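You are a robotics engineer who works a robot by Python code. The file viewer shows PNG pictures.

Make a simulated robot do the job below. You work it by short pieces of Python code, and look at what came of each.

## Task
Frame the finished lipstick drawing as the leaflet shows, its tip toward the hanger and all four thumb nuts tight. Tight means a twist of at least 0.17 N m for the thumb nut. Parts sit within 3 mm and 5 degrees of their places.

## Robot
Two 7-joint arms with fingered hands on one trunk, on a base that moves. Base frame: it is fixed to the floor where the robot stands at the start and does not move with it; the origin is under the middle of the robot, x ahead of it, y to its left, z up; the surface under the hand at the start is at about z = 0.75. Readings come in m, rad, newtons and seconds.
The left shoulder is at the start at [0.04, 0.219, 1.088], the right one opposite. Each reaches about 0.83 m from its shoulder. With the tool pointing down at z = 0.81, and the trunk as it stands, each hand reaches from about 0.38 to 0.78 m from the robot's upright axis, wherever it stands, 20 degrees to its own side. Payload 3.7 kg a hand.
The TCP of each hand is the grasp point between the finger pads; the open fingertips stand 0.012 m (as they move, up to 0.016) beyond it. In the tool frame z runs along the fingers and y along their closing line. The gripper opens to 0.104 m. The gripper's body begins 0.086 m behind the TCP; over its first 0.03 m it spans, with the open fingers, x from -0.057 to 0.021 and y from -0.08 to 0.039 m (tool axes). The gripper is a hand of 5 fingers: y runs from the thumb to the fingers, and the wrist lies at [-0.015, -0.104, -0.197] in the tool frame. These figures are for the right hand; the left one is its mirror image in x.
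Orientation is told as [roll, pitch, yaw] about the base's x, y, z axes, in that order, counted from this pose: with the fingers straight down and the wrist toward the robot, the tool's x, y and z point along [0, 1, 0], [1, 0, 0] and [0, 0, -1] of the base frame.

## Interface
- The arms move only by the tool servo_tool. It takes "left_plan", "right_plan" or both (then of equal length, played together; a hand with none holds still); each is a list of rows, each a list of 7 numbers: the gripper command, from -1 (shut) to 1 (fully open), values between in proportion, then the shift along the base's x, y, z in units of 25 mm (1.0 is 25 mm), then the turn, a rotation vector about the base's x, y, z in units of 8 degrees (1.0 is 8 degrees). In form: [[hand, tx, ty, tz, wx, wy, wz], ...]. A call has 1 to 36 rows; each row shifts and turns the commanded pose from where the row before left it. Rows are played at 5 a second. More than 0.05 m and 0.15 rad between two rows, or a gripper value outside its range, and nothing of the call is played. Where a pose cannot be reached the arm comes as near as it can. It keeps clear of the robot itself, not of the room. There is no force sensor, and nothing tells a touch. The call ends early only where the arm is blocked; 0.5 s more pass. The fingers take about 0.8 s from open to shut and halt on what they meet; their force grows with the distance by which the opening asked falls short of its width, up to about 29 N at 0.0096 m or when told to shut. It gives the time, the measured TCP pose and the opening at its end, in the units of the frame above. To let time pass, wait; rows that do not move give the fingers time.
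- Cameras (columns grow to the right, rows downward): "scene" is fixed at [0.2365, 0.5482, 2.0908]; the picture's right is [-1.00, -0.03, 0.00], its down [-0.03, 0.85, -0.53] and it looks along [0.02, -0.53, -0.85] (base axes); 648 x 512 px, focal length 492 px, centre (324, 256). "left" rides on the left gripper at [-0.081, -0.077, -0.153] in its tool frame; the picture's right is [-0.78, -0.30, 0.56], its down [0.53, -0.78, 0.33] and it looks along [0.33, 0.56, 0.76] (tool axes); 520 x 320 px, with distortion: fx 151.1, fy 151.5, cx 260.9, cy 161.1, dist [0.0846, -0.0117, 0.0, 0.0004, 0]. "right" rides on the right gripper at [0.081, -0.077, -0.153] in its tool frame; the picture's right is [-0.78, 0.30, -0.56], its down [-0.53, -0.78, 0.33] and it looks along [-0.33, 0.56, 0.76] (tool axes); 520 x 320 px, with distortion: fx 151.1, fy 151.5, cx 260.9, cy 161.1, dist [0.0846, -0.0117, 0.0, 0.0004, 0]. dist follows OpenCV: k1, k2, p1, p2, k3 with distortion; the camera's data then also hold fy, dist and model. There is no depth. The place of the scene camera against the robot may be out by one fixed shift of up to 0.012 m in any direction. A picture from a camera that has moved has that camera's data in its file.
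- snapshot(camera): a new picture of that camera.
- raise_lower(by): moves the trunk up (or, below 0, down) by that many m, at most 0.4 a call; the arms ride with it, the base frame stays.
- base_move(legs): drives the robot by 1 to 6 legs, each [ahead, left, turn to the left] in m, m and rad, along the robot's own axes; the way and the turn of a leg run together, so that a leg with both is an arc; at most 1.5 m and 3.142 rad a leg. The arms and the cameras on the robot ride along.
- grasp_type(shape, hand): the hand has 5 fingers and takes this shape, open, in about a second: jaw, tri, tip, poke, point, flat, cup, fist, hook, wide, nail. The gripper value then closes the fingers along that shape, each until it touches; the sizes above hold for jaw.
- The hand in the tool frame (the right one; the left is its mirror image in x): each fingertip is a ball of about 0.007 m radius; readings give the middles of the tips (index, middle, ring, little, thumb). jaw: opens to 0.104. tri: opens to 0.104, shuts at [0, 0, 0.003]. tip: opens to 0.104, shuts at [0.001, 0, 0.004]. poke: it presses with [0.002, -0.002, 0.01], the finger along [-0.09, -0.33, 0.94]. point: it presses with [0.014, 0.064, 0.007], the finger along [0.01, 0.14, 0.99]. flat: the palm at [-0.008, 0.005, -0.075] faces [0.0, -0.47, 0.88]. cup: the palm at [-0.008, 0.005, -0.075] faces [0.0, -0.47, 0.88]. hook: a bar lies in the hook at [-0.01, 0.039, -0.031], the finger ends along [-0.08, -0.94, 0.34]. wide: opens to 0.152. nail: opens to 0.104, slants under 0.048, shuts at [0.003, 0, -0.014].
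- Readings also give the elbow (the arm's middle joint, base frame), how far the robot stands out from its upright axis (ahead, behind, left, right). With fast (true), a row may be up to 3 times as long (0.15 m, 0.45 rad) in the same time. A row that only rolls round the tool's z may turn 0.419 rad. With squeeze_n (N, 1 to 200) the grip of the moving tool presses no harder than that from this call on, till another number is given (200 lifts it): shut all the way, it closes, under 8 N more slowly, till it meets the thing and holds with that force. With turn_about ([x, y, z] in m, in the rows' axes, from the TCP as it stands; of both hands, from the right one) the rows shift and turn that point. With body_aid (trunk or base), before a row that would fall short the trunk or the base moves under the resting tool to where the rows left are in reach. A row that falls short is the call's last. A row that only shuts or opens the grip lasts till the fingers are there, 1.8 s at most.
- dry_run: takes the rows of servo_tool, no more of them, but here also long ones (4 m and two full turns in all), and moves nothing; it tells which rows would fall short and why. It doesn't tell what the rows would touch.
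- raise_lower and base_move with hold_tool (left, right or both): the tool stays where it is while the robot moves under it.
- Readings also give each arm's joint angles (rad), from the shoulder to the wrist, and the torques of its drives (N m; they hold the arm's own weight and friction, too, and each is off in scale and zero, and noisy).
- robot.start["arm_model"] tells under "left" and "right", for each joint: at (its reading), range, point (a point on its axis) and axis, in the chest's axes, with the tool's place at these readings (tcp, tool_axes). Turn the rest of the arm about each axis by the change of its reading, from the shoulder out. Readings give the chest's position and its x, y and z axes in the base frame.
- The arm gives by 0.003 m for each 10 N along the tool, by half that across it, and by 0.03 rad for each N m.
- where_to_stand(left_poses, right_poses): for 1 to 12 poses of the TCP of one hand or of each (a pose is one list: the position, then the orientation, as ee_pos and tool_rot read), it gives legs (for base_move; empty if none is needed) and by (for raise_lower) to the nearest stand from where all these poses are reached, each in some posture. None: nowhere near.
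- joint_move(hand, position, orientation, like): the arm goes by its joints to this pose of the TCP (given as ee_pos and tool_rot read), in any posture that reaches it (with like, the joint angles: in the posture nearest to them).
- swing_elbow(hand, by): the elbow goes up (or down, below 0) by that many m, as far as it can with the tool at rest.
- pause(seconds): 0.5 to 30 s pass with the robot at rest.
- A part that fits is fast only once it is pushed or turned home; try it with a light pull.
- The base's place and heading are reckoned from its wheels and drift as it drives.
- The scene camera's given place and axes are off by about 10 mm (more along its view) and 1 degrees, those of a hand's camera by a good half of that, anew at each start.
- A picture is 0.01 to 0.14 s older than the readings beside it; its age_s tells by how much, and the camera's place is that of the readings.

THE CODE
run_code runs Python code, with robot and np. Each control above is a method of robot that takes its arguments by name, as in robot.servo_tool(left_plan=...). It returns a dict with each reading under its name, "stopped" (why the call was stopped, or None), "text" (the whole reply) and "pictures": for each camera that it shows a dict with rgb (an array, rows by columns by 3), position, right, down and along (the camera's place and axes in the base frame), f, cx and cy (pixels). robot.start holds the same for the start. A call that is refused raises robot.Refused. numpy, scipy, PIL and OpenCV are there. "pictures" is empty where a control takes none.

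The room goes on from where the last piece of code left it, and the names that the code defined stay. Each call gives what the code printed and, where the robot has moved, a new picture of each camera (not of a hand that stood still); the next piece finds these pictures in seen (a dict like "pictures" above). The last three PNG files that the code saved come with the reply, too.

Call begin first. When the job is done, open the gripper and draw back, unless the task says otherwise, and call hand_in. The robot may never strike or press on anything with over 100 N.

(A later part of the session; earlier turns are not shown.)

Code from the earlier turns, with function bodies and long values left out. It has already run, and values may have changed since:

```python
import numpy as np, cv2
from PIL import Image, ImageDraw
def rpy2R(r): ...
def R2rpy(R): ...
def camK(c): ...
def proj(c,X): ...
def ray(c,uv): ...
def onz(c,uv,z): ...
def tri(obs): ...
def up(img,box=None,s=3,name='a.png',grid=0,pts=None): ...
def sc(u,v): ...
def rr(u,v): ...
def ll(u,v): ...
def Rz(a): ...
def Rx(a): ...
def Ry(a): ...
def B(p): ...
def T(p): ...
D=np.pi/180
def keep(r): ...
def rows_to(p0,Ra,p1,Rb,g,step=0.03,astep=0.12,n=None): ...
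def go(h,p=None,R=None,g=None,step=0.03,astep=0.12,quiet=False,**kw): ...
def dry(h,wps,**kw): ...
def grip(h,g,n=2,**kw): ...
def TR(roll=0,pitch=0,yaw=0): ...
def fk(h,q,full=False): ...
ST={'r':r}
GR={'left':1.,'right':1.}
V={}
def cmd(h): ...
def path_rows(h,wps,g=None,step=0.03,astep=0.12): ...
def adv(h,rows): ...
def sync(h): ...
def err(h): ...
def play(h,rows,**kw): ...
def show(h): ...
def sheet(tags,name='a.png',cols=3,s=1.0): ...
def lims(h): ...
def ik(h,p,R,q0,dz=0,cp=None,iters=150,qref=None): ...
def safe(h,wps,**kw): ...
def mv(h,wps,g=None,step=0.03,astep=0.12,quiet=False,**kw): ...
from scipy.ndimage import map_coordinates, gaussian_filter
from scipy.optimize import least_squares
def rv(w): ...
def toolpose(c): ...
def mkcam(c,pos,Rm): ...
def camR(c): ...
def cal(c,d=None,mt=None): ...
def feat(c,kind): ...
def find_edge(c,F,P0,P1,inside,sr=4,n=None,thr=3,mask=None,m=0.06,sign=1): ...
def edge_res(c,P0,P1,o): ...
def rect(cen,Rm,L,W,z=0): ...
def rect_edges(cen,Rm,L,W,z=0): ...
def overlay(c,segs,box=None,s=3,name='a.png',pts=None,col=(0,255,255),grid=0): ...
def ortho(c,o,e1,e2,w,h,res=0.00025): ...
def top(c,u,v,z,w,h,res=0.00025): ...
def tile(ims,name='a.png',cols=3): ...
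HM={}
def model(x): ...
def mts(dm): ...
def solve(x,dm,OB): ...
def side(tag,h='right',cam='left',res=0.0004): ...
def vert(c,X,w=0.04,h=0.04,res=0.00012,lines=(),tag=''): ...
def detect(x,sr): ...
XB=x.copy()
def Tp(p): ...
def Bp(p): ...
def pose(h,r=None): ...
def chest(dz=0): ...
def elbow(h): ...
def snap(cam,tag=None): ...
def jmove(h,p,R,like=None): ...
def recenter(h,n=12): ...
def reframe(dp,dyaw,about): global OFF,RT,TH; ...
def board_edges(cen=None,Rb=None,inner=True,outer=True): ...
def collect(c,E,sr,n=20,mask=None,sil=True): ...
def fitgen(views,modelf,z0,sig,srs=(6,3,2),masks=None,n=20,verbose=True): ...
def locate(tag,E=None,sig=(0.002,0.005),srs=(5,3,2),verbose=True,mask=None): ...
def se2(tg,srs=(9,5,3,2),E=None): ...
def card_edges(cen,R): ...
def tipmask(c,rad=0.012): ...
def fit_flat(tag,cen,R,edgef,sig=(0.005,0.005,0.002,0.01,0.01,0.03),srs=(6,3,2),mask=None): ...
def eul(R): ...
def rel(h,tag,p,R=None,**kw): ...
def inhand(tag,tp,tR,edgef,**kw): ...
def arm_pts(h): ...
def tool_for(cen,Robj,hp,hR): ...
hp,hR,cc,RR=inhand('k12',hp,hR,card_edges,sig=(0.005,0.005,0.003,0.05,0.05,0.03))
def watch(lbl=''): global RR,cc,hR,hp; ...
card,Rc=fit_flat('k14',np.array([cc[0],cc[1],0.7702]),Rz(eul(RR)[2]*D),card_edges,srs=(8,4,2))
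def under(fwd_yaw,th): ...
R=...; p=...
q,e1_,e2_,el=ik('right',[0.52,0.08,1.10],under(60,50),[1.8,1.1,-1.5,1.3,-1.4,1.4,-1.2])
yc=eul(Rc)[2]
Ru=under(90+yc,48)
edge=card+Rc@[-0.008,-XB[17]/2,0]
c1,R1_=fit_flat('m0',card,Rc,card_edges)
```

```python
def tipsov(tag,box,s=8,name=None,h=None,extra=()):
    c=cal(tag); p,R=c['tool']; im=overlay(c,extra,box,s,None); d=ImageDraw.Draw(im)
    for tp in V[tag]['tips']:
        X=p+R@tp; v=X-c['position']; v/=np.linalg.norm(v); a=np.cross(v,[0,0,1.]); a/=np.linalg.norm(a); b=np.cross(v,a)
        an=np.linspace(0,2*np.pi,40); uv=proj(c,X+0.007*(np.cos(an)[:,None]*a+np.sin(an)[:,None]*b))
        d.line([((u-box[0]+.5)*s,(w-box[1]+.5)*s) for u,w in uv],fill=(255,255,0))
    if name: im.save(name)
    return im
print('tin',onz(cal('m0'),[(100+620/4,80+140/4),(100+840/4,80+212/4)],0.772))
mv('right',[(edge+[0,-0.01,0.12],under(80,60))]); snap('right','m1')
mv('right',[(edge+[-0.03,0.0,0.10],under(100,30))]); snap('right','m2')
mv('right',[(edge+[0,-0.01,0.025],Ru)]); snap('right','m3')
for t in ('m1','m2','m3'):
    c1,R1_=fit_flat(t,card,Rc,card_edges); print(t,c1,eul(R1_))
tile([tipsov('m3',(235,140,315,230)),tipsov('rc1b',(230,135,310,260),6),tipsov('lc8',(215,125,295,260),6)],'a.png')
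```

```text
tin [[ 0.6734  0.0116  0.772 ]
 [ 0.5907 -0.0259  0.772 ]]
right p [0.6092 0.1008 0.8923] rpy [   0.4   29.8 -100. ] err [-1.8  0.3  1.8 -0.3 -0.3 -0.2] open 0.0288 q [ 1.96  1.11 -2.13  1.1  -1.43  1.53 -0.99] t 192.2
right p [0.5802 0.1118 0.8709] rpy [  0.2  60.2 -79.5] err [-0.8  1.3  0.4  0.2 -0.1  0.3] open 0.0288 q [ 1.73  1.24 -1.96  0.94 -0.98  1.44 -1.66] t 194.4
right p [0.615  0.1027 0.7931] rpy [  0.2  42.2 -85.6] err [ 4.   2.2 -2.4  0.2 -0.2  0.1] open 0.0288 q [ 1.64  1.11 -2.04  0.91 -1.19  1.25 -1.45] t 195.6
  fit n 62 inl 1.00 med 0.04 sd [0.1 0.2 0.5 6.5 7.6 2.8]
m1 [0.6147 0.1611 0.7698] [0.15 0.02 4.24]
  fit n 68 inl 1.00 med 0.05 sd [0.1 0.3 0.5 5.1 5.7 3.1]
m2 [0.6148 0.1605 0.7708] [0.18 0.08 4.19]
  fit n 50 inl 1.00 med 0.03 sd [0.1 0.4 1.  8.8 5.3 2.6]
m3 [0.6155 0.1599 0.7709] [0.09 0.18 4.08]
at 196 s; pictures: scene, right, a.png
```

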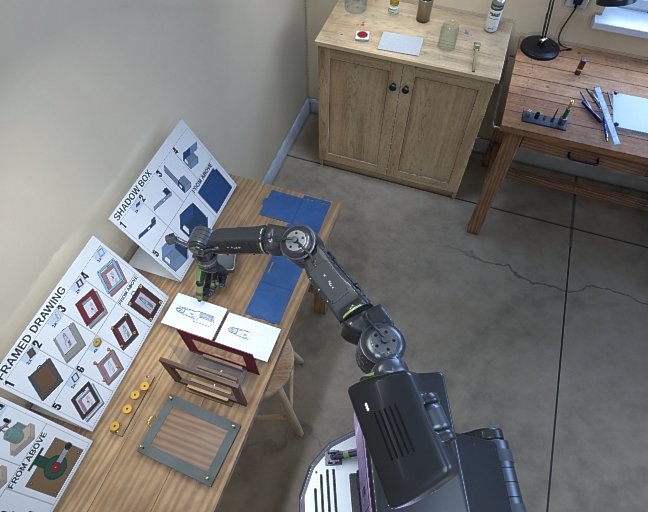

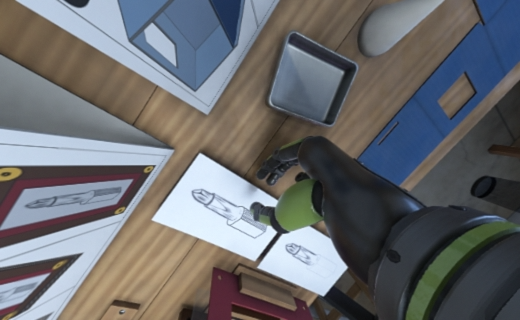

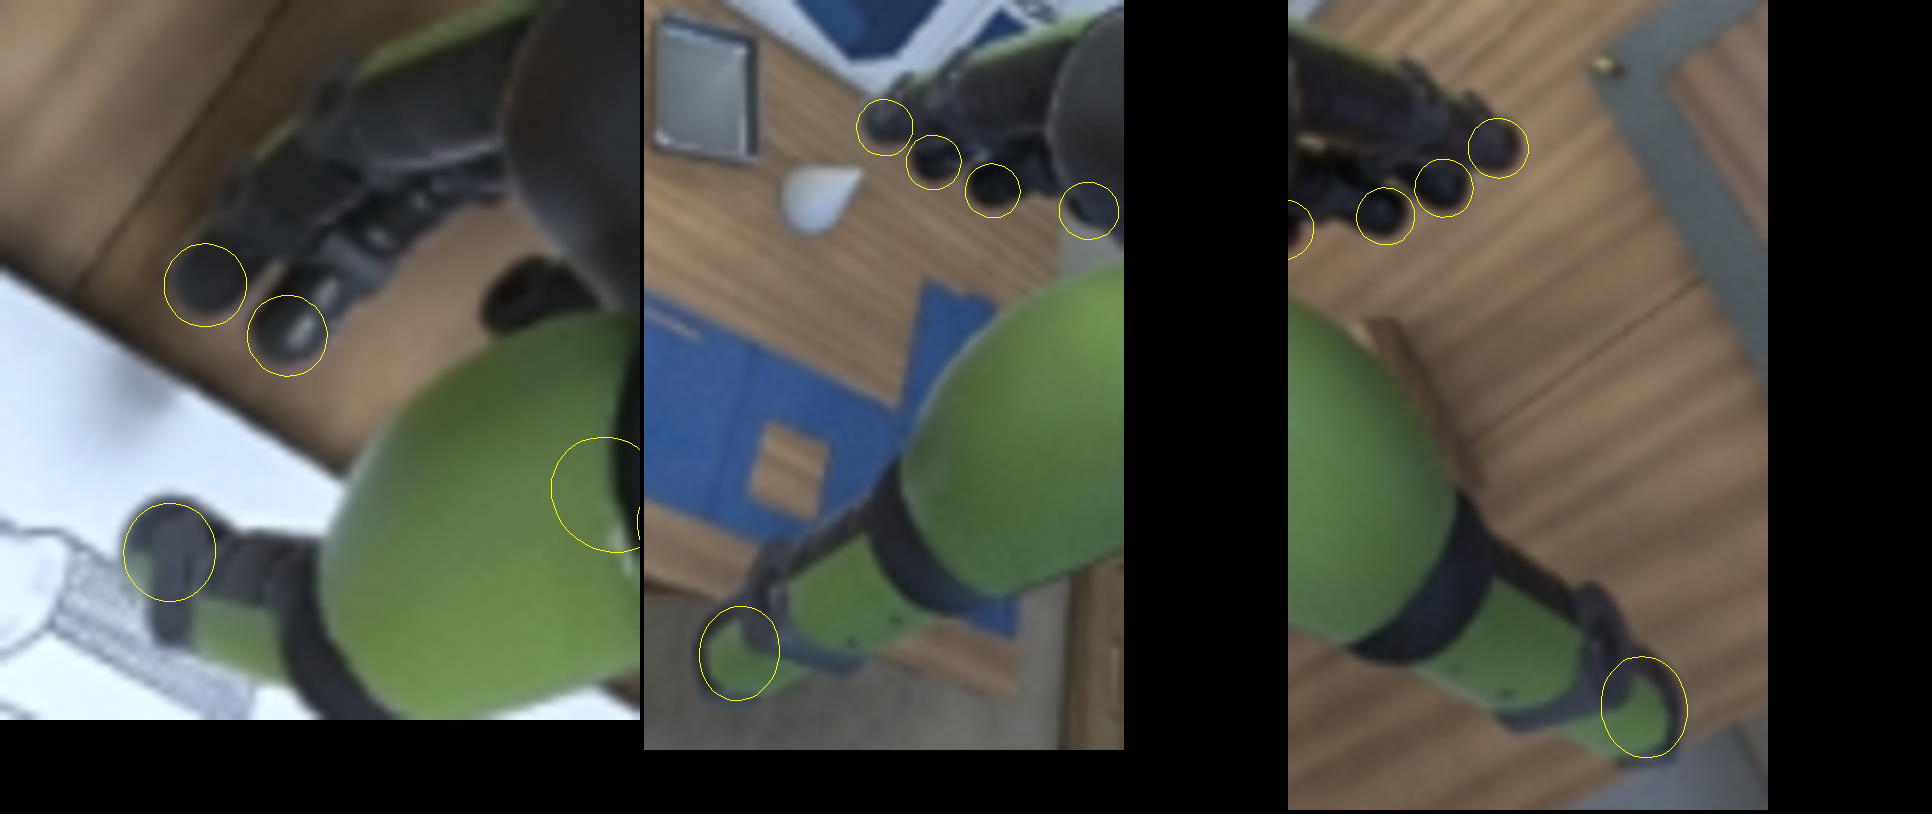

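```python
card,Rc=np.array([0.6155,0.1599,0.7707]),Rz(4.15*D); Ru=under(94.15,48)
ball=np.array([0.0,0.0216,0.004])
def edge_pt(card,Rc,ins,dz,du=-0.003): return card+Rc@[du,-XB[17]/2+ins,dz]
rel('right','m3',edge_pt(card,Rc,-0.014,0.004)-Ru@ball,Ru,step=0.012); snap('right','m4')
c1,R1_=fit_flat('m4',card,Rc,card_edges); print(c1,eul(R1_))
rel('right','m4',edge_pt(c1,Rc,-0.012,-0.0105)-Ru@ball,Ru,step=0.005); snap('right','m5')
c1,R1_=fit_flat('m5',card,Rc,card_edges); p,R=cal('m5')['tool']; print(c1,eul(R1_),'balls rel edge',[Rc.T@(p+R@tp-edge_pt(c1,Rc,0,0)) for tp in V['m5']['tips'][:2]])
rel('right','m5',edge_pt(c1,Rc,0.010,-0.0105)-Ru@ball,Ru,step=0.004); snap('right','m6')
c1,R1_=fit_flat('m6',card,Rc,card_edges,sig=(0.005,0.005,0.003,0.05,0.05,0.03)); p,R=cal('m6')['tool']; print(c1,eul(R1_),'balls rel edge',[R1_.T@(p+R@tp-edge_pt(c1,R1_,0,0)) for tp in V['m6']['tips'][:2]])
tile([tipsov(t,(160,120,320,270),4.5,extra=[e[2:4] for e in card_edges(c1,R1_)] if t=='m6' else ()) for t in ('m5','m6')],'a.png')
```

```text
right p [0.6161 0.1064 0.7917] rpy [  0.2  42.2 -85.7] err [ 1.7  0.9 -1.6  0.3 -0.2  0.1] open 0.0288 q [ 1.63  1.09 -2.04  0.89 -1.18  1.25 -1.46] t 196.8
  fit n 48 inl 1.00 med 0.03 sd [0.1 0.4 1.  8.8 5.6 2.7]
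[0.6146 0.1609 0.771 ] [0.04 0.2  4.06]
right p [0.6162 0.1091 0.778 ] rpy [  0.2  42.2 -85.7] err [ 1.6  0.  -0.8  0.3 -0.2  0.1] open 0.0288 q [ 1.59  1.08 -2.04  0.88 -1.18  1.23 -1.46] t 197.8
  fit n 54 inl 1.00 med 0.02 sd [0.1 0.3 0.6 6.9 3.8 2.2]
[0.615  0.1606 0.7701] [0.04 0.15 4.01] balls rel edge [array([ 0.0091, -0.012 , -0.0085]), array([-0.0096, -0.0122, -0.0098])]
right p [0.6142 0.1319 0.778 ] rpy [  0.2  42.2 -85.7] err [ 0.9  0.7  0.6  0.3 -0.2  0.1] open 0.0288 q [ 1.6   1.07 -2.04  0.94 -1.2   1.21 -1.39] t 199.5
  fit n 19 inl 1.00 med 0.02 sd [ 0.4  5.   3.  50.  50.   3.2]
[0.6153 0.1599 0.7707] [ 0.   -0.    4.27] balls rel edge [array([ 0.0088,  0.0112, -0.0098]), array([-0.0099,  0.011 , -0.0111])]
at 199 s; pictures: scene, right, a.png
```

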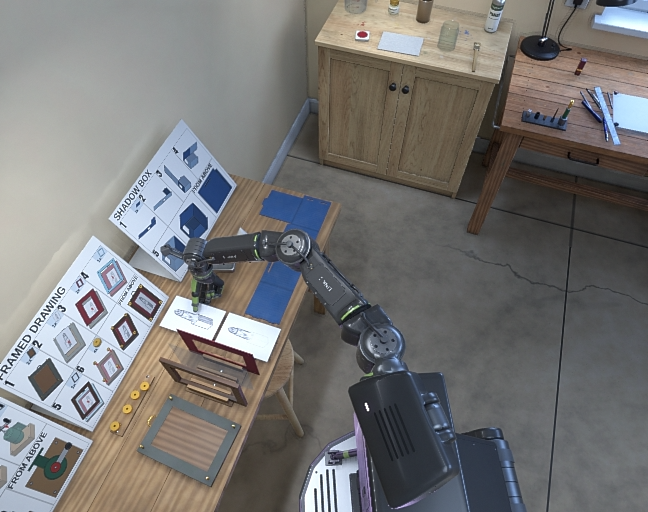

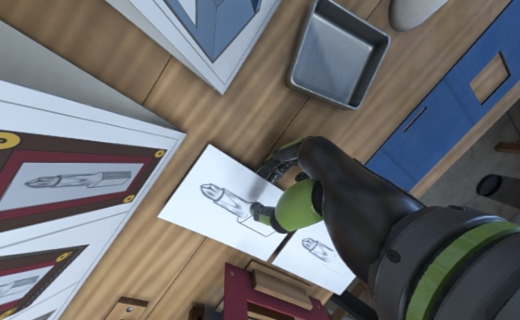

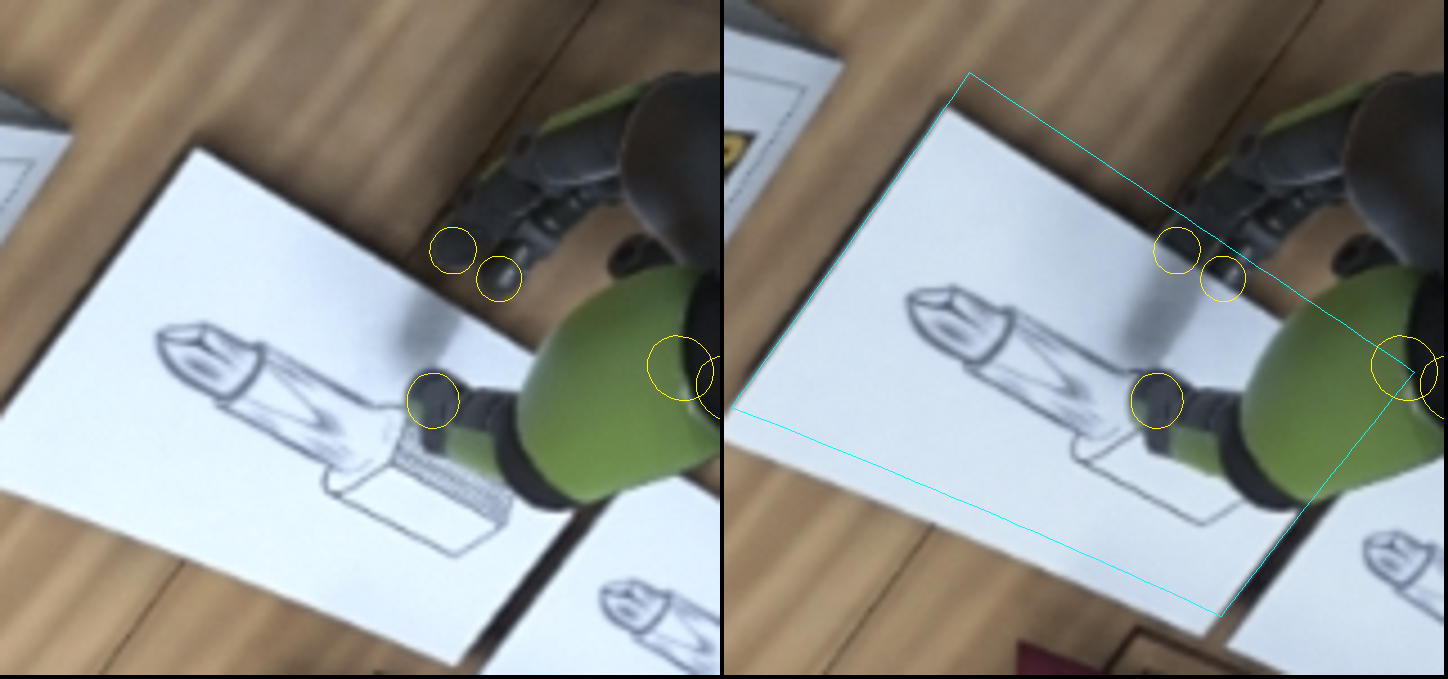

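```python
c1,R1_=fit_flat('m6',card+[0,0.01,0],Rc,card_edges,sig=(0.005,0.005,0.003,0.05,0.05,0.03)); p,R=cal('m6')['tool']; print(c1,eul(R1_),'balls rel edge',[R1_.T@(p+R@tp-edge_pt(c1,R1_,0,0)) for tp in V['m6']['tips'][:2]])
ims=[]
for t in ('tri-0.5','tip-0.5','jaw-0.5','jaw-0.94'):
    c=cal(t); p=np.array([0.38,0.34,1.08]); R=TR(0,0,0)
    im=ortho(c,p+R@[0.003,0.01,-0.025],-R[:,1],-R[:,2],0.11,0.09,0.00016)
    im=Image.fromarray((255*(im/255.)**0.6).astype(np.uint8)); d=ImageDraw.Draw(im); d.text((3,3),t,fill=(255,0,0))
    for k in range(-4,7): 
        xx=(0.055+0.01-k*0.01)/0.00016; d.line([xx,im.height-12,xx,im.height],fill=(0,255,255)); d.text((xx+2,im.height-24),str(k*10),fill=(0,255,255))
    for k in range(-6,2): 
        yy=(0.045+0.025+k*0.01)/0.00016; d.line([0,yy,12,yy],fill=(0,255,255)); d.text((14,yy-5),str(k*10),fill=(0,255,255))
    ims.append(im)
tile(ims,'a.png',2)
```

```text
fit n 46 inl 1.00 med 0.02 sd [ 0.1  0.8  2.5 27.2  6.2  2.6]
[0.6146 0.1701 0.7704] [-0.51  0.3   4.32] balls rel edge [array([ 0.0088,  0.001 , -0.0099]), array([-0.0099,  0.0009, -0.0113])]
at 199 s; pictures: a.png
```

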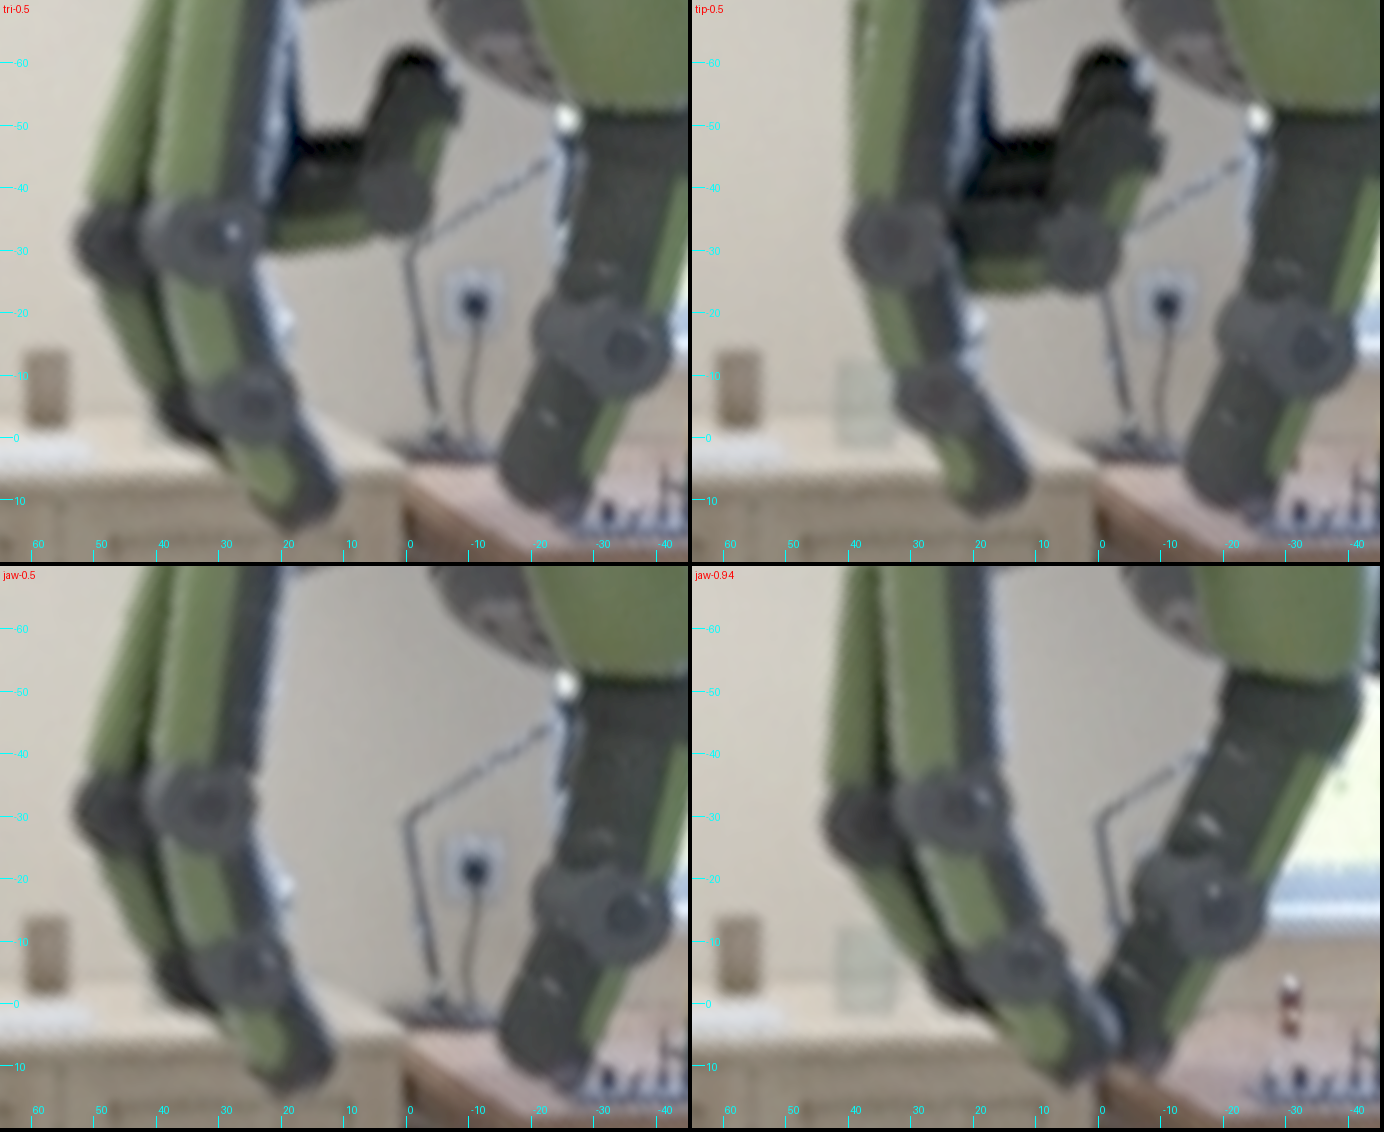

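```python
card,Rc=c1.copy(),Rz(4.3*D)
a=np.array([0,0.013,0.004]); p,R=cmd('right'); A0=p+R@a
wps=[]
for s in np.linspace(0,1,7)[1:]:
    Rr_=under(94.15,48-24*s); wps.append((A0+Rc@[0,0.003*s*s,0.024*s]-Rr_@a,Rr_))
mv('right',wps,step=0.02,astep=0.1); snap('right','m7')
Rg_=Rc@Rx(-14*D); eg=edge_pt(card,Rc,0.003,0.020,0); cg=eg+Rg_@[0,XB[17]/2,0]
c1,R1_=fit_flat('m7',cg,Rg_,card_edges,sig=(0.005,0.006,0.005,0.1,0.05,0.03),srs=(8,4,2)); p,R=cal('m7')['tool']; print(c1,eul(R1_),'balls rel edge',[R1_.T@(p+R@tp-edge_pt(c1,R1_,0,0)) for tp in V['m7']['tips'][[0,1,4]]])
tipsov('m7',(130,110,320,290),5,'a.png',extra=[e[2:4] for e in card_edges(c1,R1_)])
```

```text
right p [0.6134 0.1308 0.8041] rpy [ -0.3  65.9 -85.9] err [ 0.   2.1  0.8 -0.1  0.1  0.2] open 0.0288 q [ 1.41  1.08 -1.82  0.64 -0.78  1.35 -1.78] t 201.2
  fit n 48 inl 1.00 med 0.03 sd [ 0.3  3.6  3.9 14.9  4.6  2.9]
[0.6141 0.1743 0.7794] [-14.48  -0.01   4.16] balls rel edge [array([ 0.0086,  0.0037, -0.0089]), array([-0.0101,  0.0043, -0.0101]), array([-0.001 ,  0.0107,  0.0331])]
at 201 s; pictures: scene, right, a.png
```

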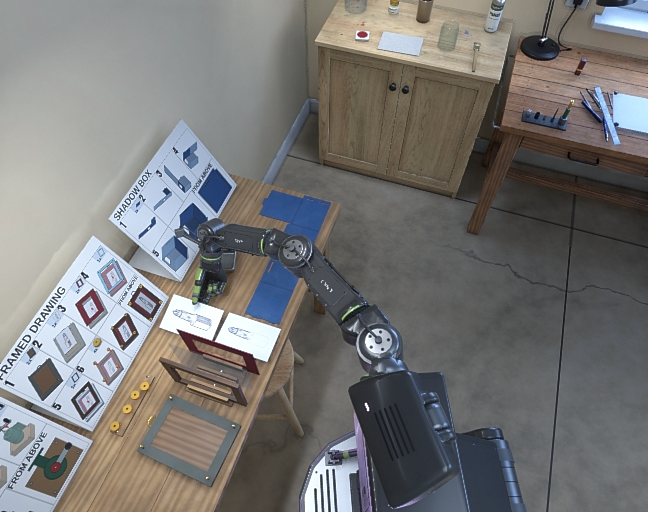

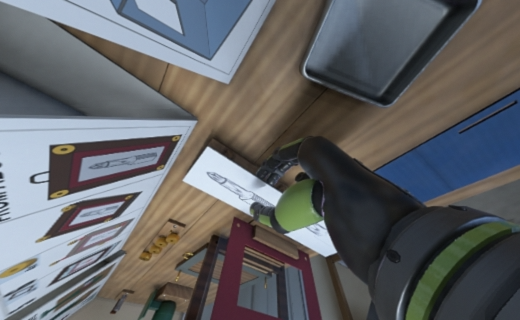

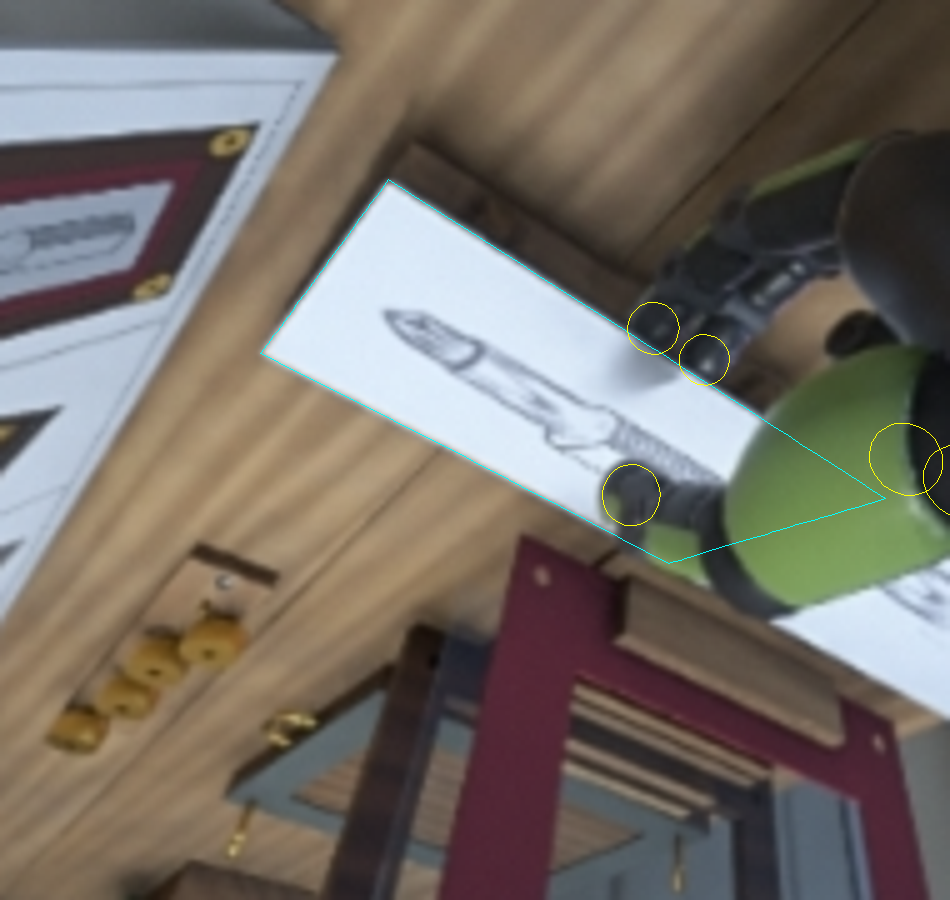

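```python
# template of the drawing from a straight view
cT=cal('rc2'); TPL=ortho(cT,XB[8:11],Rz(XB[11])@[0,-1,0],Rz(XB[11])@[1,0,0],0.09,0.15,0.0005).astype(float).mean(2)
def tex_fit(tag,cen,R,edgef=card_edges,sig=(0.005,0.006,0.005,0.1,0.05,0.03),mask=None):
    c=cal(tag); G=np.asarray(c['rgb'],float).mean(2); G=G/gaussian_filter(cv2.dilate(G,np.ones((5,5))),1.5)
    Tn=gaussian_filter(TPL/np.percentile(TPL,80),2.0)
    ys,xs=np.mgrid[25:280:3,50:130:2]; P=np.c_[0.075-(ys.ravel()+.5)*0.0005,0.045-(xs.ravel()+.5)*0.0005,0*xs.ravel()]; tv=Tn[ys,xs].ravel()
    uv=proj(c,cen+P@R.T); g0=map_coordinates(cv2.erode(np.asarray(c['rgb'])[...,2],np.ones((5,5))).astype(float),[uv[:,1],uv[:,0]],order=0)
    ok=g0>95; P=P[ok]; tv=tv[ok]; Gs=gaussian_filter(G,0.7)
    OB=collect(c,edgef(cen,R),2,20,HM[c['cam']] if mask is None else mask)
    def res(z):
        ce,Rr_=cen+z[:3],rv(z[3:6])@R; E=edgef(ce,Rr_); uv=proj(c,ce+P@Rr_.T)
        v=map_coordinates(Gs,[uv[:,1],uv[:,0]],order=1)
        return np.r_[np.concatenate([edge_res(c,E[j][2],E[j][3],o) for j,o in OB])/0.2,(v-z[6]-(1+z[7])*tv)/0.1,z[:6]/np.array(sig)]
    s=least_squares(res,np.zeros(8),x_scale=[.001]*3+[.01]*3+[.1,.1],loss='soft_l1',diff_step=None)
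    return cen+s.x[:3],rv(s.x[3:6])@R
def report(tag,c1,R1_):
    p,R=cal(tag)['tool']; print(c1,eul(R1_),'balls rel edge',np.round([1000*R1_.T@(p+R@tp-edge_pt(c1,R1_,0,0)) for tp in V[tag]['tips'][[0,1,4]]],1).tolist())
c1,R1_=tex_fit('m7',c1,R1_); report('m7',c1,R1_)
p,R=cmd('right'); mv('right',[(p+R1_@[0,0.006,0],R)],step=0.002); snap('right','m8')
c2,R2_=fit_flat('m8',c1+R1_@[0,0.003,0],R1_,card_edges,sig=(0.005,0.006,0.005,0.1,0.05,0.03),srs=(8,4,2)); c2,R2_=tex_fit('m8',c2,R2_); report('m8',c2,R2_)
tile([tipsov(t,(170,130,320,260),5,extra=[e[2:4] for e in card_edges(*cr)]) for t,cr in (('m7',(c1,R1_)),('m8',(c2,R2_)))],'a.png')
```

```text
[0.614  0.1757 0.7779] [-14.14  -0.07   4.16] balls rel edge [[8.6, 1.9, -7.6], [-10.1, 2.5, -8.7], [-0.9, 9.1, 34.4]]
right p [0.6129 0.136  0.8023] rpy [ -0.3  65.8 -85.9] err [-0.1  1.4  0.5 -0.2  0.1  0.2] open 0.0288 q [ 1.41  1.08 -1.82  0.65 -0.78  1.34 -1.77] t 202.1
  fit n 48 inl 1.00 med 0.02 sd [ 0.3  3.6  3.9 14.7  4.6  2.9]
[0.6131 0.1815 0.7762] [-14.23   0.07   4.56] balls rel edge [[8.7, 1.5, -7.7], [-10.0, 2.2, -8.8], [-0.9, 8.7, 34.3]]
at 202 s; pictures: scene, right, a.png
```

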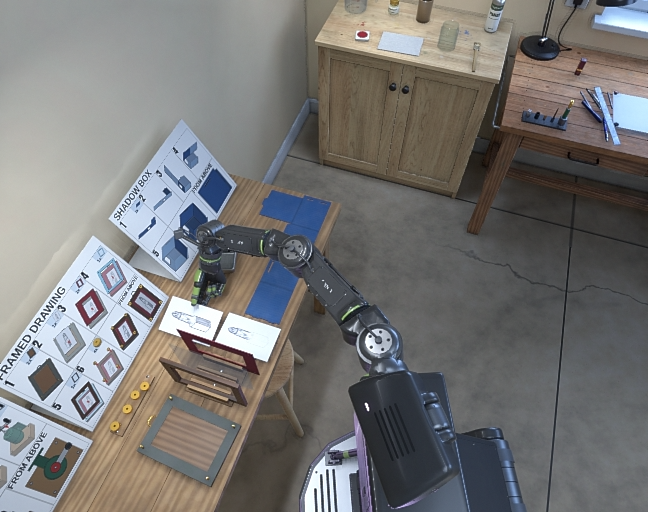

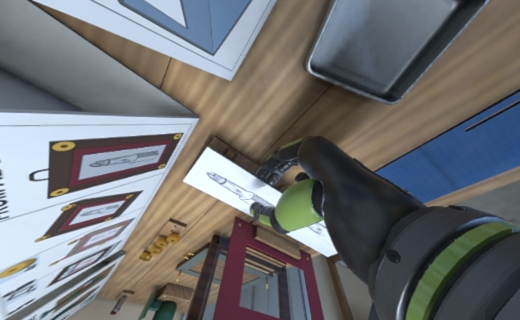

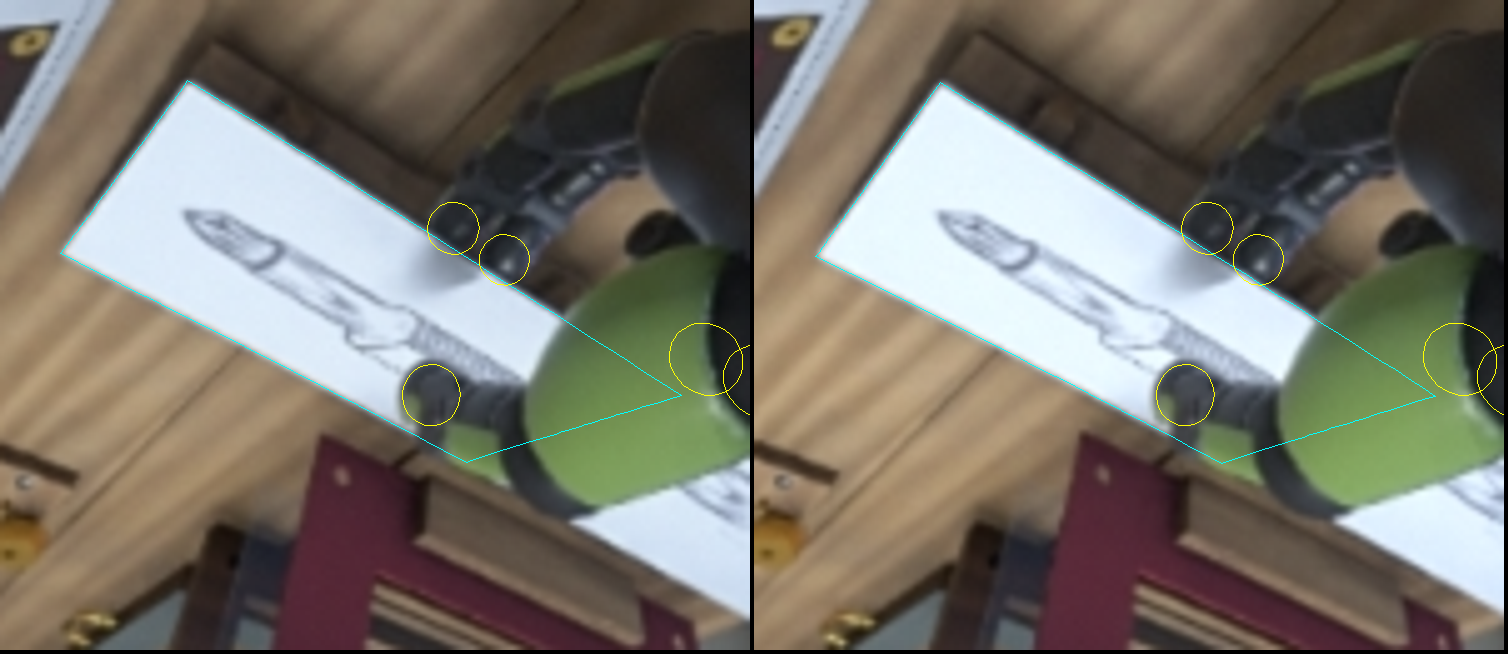

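```python
p,R=cmd('right'); mv('right',[(p-R2_@[0,0.008,0],R)],step=0.003,quiet=True)
play('right',[[g,0,0,0,0,0,0] for g in (-0.55,-0.65,-0.75,-0.85,-0.85)],squeeze_n=8); snap('right','m9'); show('right')
Rg_=Rc@Rx(-22*D); p,R=cal('m9')['tool']; cg=p+R@[0,0.003,0.001]+Rg_@[0.003,XB[17]/2,0]
c2,R2_=fit_flat('m9',cg,Rg_,card_edges,sig=(0.005,0.006,0.005,0.1,0.05,0.03),srs=(10,5,2)); c2,R2_=tex_fit('m9',c2,R2_); report('m9',c2,R2_)
tipsov('m9',(170,130,320,260),7,'a.png',extra=[e[2:4] for e in card_edges(c2,R2_)])
```

```text
right p [0.6144 0.127  0.804 ] rpy [ -0.3  65.8 -86. ] err [ 0.8  0.2  0.2 -0.2  0.1  0.1] open 0.0098 q [ 1.4   1.07 -1.81  0.61 -0.78  1.37 -1.79] t 206.3
  fit n 40 inl 0.95 med 0.02 sd [ 0.3  3.8  3.8 15.6  5.3  3.1]
[0.6136 0.1842 0.7896] [-18.87   0.01   4.71] balls rel edge [[7.1, -2.4, -15.8], [-10.7, -3.6, -16.8], [-1.8, -1.8, 6.8]]
at 206 s; pictures: scene, right, a.png
```

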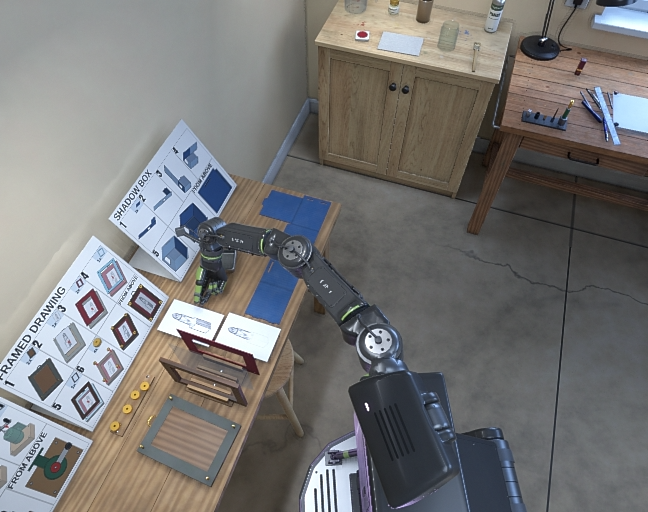

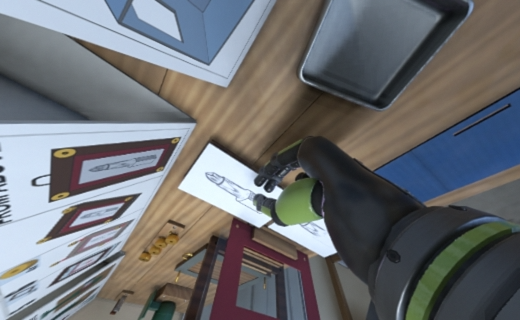

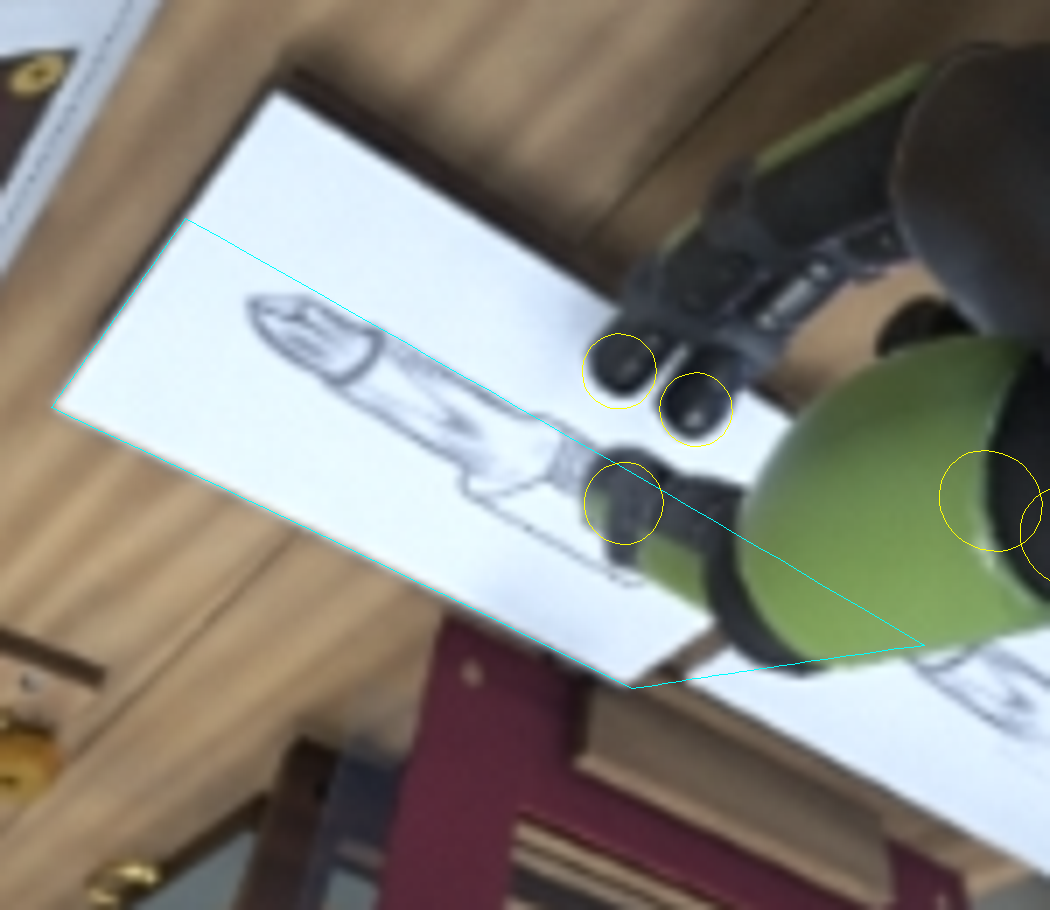

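```python
p,R=cmd('right'); mv('right',[(p+[0,-0.01,0.03],R),(p+[0,0.0,0.09],under(94.3,45))])
keep(robot.grasp_type(shape='tip',hand='right')); GR['right']=1
grip('right',-0.45,3); snap('right','m10'); print(V['m10']['tips']*1000)
card,Rc=fit_flat('m10',np.array([0.6135,0.182,0.7705]),Rz(4.6*D),card_edges,srs=(8,4,2)); print(card,eul(Rc))
tipsov('m10',(130,110,340,300),4,'a.png',extra=[e[2:4] for e in card_edges(card,Rc)])
c=cal('m8'); tile([top(c,0.62,0.16,z,0.12,0.2,0.0004) for z in (0.755,0.769)]+[top(cal('rn0'),0.40,0.155,0.755,0.12,0.2,0.0004)],'b.png')
```

```text
right p [0.6137 0.1244 0.8941] rpy [  0.1  44.8 -85.8] err [ 0.1 -2.5  0.3 -0.2 -0.1 -0.2] open 0.01 q [ 1.86  1.13 -2.01  0.97 -1.24  1.47 -1.37] t 208.6
right p [0.6138 0.1246 0.8943] rpy [  0.1  44.8 -85.8] err [ 0.1 -2.2  0.5 -0.2 -0.1 -0.1] open 0.0288 q [ 1.86  1.13 -2.01  0.97 -1.24  1.47 -1.37] t 212.3
[[  0.   21.3   4.6]
 [ -8.9  -4.4 -47.2]
 [-24.9  -7.6 -54.8]
 [-37.1  -8.4 -61.8]
 [ -0.3 -21.6   2.1]]
  fit n 69 inl 1.00 med 0.03 sd [0.1 0.2 0.6 5.6 6.7 3.1]
[0.6124 0.1844 0.7705] [0.36 0.04 4.83]
at 212 s; pictures: scene, right, a.png, b.png
```

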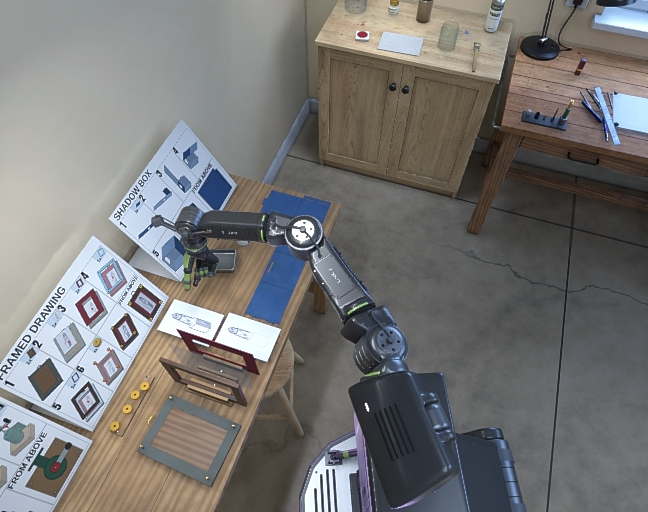

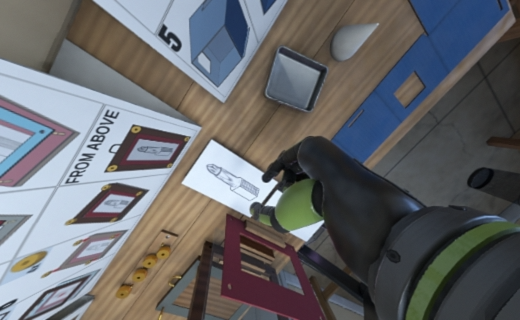

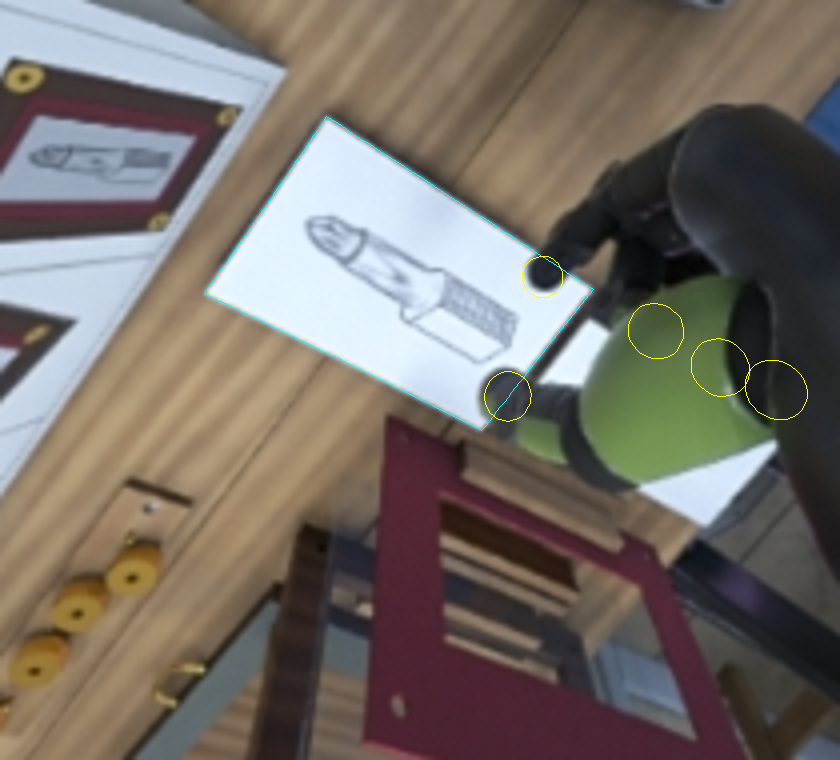

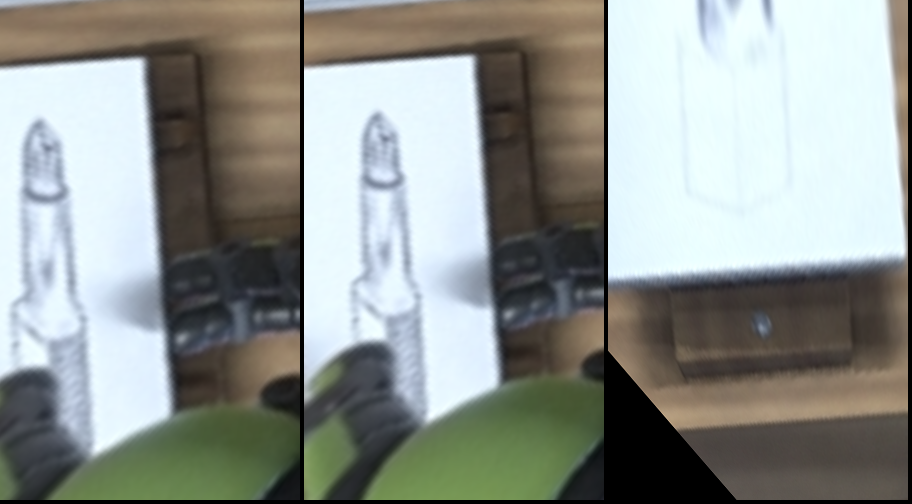

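```python
Ru=under(94.6,50); ball=np.array([0.0,0.0213,0.0046])
rel('right','m10',card+[0,0,0.022]-Ru@ball,Ru,step=0.02); snap('right','m11')
c1,R1_=fit_flat('m11',card,Rc,card_edges); c1,R1_=tex_fit('m11',c1,R1_,sig=(0.005,0.005,0.002,0.005,0.005,0.03)); print(c1,eul(R1_))
rel('right','m11',c1+[0,0,0.0055]-Ru@ball,Ru,step=0.004); print(np.array(ST['r']['right_fingertips'][0])*1000)
p,R=cmd('right'); mv('right',[(p+Rc@[0,-0.024,0],R)],step=0.004); print(np.array(ST['r']['right_fingertips'][0])*1000)
p,R=cmd('right'); mv('right',[(p+[0,0,0.015],R),(p+[0,-0.06,0.03],under(94.6,32))],step=0.015); snap('right','m12')
c1,R1_=fit_flat('m12',card+[0,-0.02,0],Rc,card_edges,sig=(0.005,0.02,0.002,0.005,0.005,0.05),srs=(12,6,2)); print(c1,eul(R1_))
tipsov('m12',(130,110,340,300),4,'a.png',extra=[e[2:4] for e in card_edges(c1,R1_)])
```

```text
right p [0.6118 0.2021 0.8098] rpy [ -0.3  40.1 -85.7] err [ 0.6  3.2  0.3 -0.   0.2 -0.1] open 0.0294 q [ 1.71  0.99 -2.05  1.06 -1.26  1.28 -1.18] t 213.9
  fit n 41 inl 0.98 med 0.02 sd [0.1 0.2 0.6 9.9 8.5 2.9]
[0.6132 0.1818 0.7698] [ 0.43 -0.09  4.54]
right p [0.613  0.1941 0.7923] rpy [  0.3  39.7 -85.1] err [ 1.2  0.7 -0.1 -0.3 -0.1  0.1] open 0.0285 q [ 1.68  0.99 -2.08  1.05 -1.25  1.22 -1.2 ] t 215.7
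[-0.6 19.7  4. ]
right p [0.614  0.1709 0.7952] rpy [  0.1  39.8 -85.2] err [ 0.2  1.3  2.9 -0.2  0.   0.1] open 0.0299 q [ 1.68  1.02 -2.08  1.02 -1.25  1.23 -1.25] t 217.3
[ 0.2 22.   4.4]
right p [0.6135 0.11   0.8226] rpy [ -0.2  57.8 -85.4] err [-0.4  0.4  0.3 -0.2  0.1  0.2] open 0.0289 q [ 1.57  1.13 -1.92  0.75 -0.94  1.36 -1.68] t 219.1
  fit n 55 inl 1.00 med 0.02 sd [0.1 0.7 0.9 4.6 3.8 3. ]
[0.6143 0.1835 0.7693] [0.28 0.06 4.68]
at 219 s; pictures: scene, right, a.png
```

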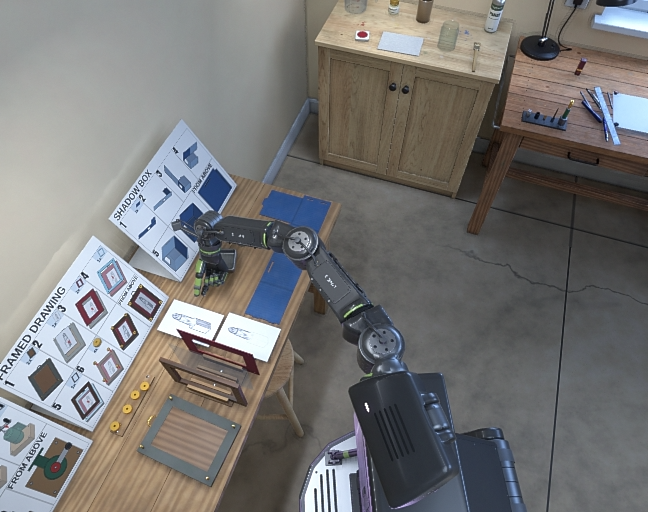

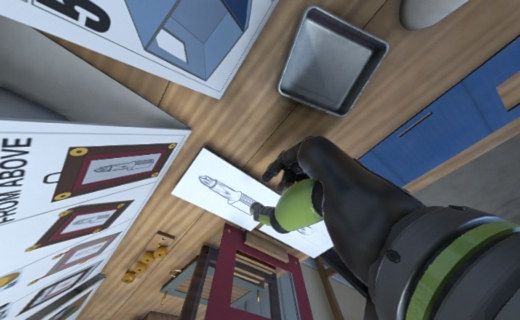

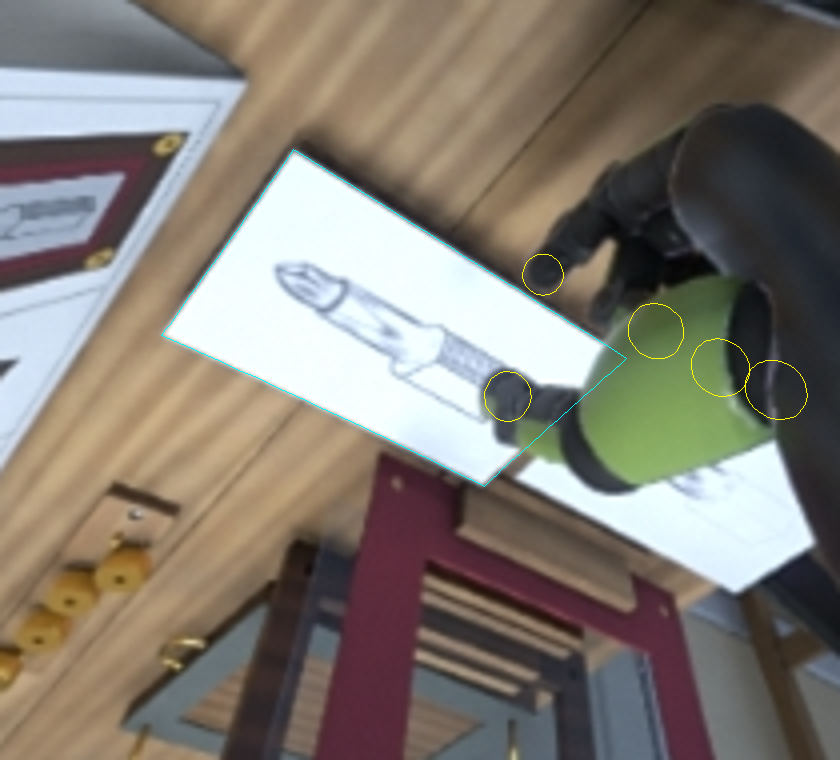

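```python
mv('right',[(card+[0,0,0.022]-Ru@ball,Ru)],step=0.02); snap('right','m11')
c1,R1_=fit_flat('m11',card,Rc,card_edges); c1,R1_=tex_fit('m11',c1,R1_,sig=(0.005,0.005,0.002,0.005,0.005,0.03)); print(c1,eul(R1_))
def look(tag,c1,R1_):
    snap('right',tag); c1,R1_=fit_flat(tag,c1,R1_,card_edges,sig=(0.005,0.02,0.002,0.005,0.005,0.05),srs=(10,5,2)); c1,R1_=tex_fit(tag,c1,R1_,sig=(0.005,0.005,0.002,0.005,0.005,0.03))
    p,R=cal(tag)['tool']; print('   card',c1,eul(R1_),'tip',V[tag]['tips'][0]*1000,'ball rel card',1000*(p+R@V[tag]['tips'][0]-c1),'tau',ST['r']['right_joint torques']); return c1,R1_
rel('right','m11',c1+[0,0,0.007]-Ru@ball,Ru,step=0.004,quiet=True); c1,R1_=look('m13',c1,R1_)
for i in range(2):
    p,R=cmd('right'); mv('right',[(p+[0,0,-0.002],R)],quiet=True); c1,R1_=look('m13',c1,R1_)
p,R=cmd('right'); mv('right',[(p+Rc@[0,-0.010,0],R)],step=0.003); c1,R1_=look('m14',c1,R1_)
tipsov('m14',(170,130,320,260),6,'a.png',extra=[e[2:4] for e in card_edges(c1,R1_)])
```

```text
right p [0.6102 0.1978 0.8094] rpy [ -0.2  40.  -85.5] err [-1.1  0.  -0.4 -0.   0.1 -0. ] open 0.0289 q [ 1.75  0.99 -2.13  1.07 -1.23  1.25 -1.18] t 220.7
  fit n 41 inl 1.00 med 0.03 sd [0.1 0.2 0.6 9.9 8.3 2.9]
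[0.6143 0.1838 0.7694] [ 0.37 -0.24  4.63]
  fit n 38 inl 1.00 med 0.02 sd [0.1 0.2 0.5 5.  4.7 2.8]
   card [0.6136 0.1836 0.7688] [ 0.38 -0.19  4.67] tip [ 0.2 22.   4.4] ball rel card [0.5909 0.567  7.4138] tau [13.6, -1.1, 3.87, -1.26, -0.07, 0.07, 0.02]
  fit n 38 inl 1.00 med 0.02 sd [0.1 0.2 0.5 5.  4.7 2.8]
   card [0.6142 0.1843 0.7684] [ 0.44 -0.18  4.62] tip [-0.2 21.5  4. ] ball rel card [0.3324 0.1719 7.4024] tau [13.13, -2.18, 4.15, -1.11, 0.0, -0.03, -0.06]
  fit n 38 inl 1.00 med 0.02 sd [0.1 0.2 0.5 5.  4.7 2.8]
   card [0.6136 0.1843 0.7688] [ 0.52 -0.14  4.65] tip [-0.4 19.4  4.1] ball rel card [0.747  1.259  7.0108] tau [13.1, -0.87, 3.75, -0.82, -0.01, -0.1, 0.06]
right p [0.6147 0.1894 0.7923] rpy [ -0.1  40.2 -85.4] err [0.  2.3 2.6 0.2 0.1 0. ] open 0.0304 q [ 1.69  0.98 -2.12  1.01 -1.21  1.22 -1.23] t 224.3
  fit n 37 inl 1.00 med 0.02 sd [0.1 0.2 0.5 5.  4.7 2.8]
   card [0.6134 0.1829 0.7689] [ 0.49 -0.16  4.55] tip [ 0.3 20.2  2.9] ball rel card [ 2.6553 -8.1092  6.8719] tau [11.94, 0.59, 2.21, -1.56, -0.45, 0.35, 0.08]
at 224 s; pictures: scene, right, a.png
```

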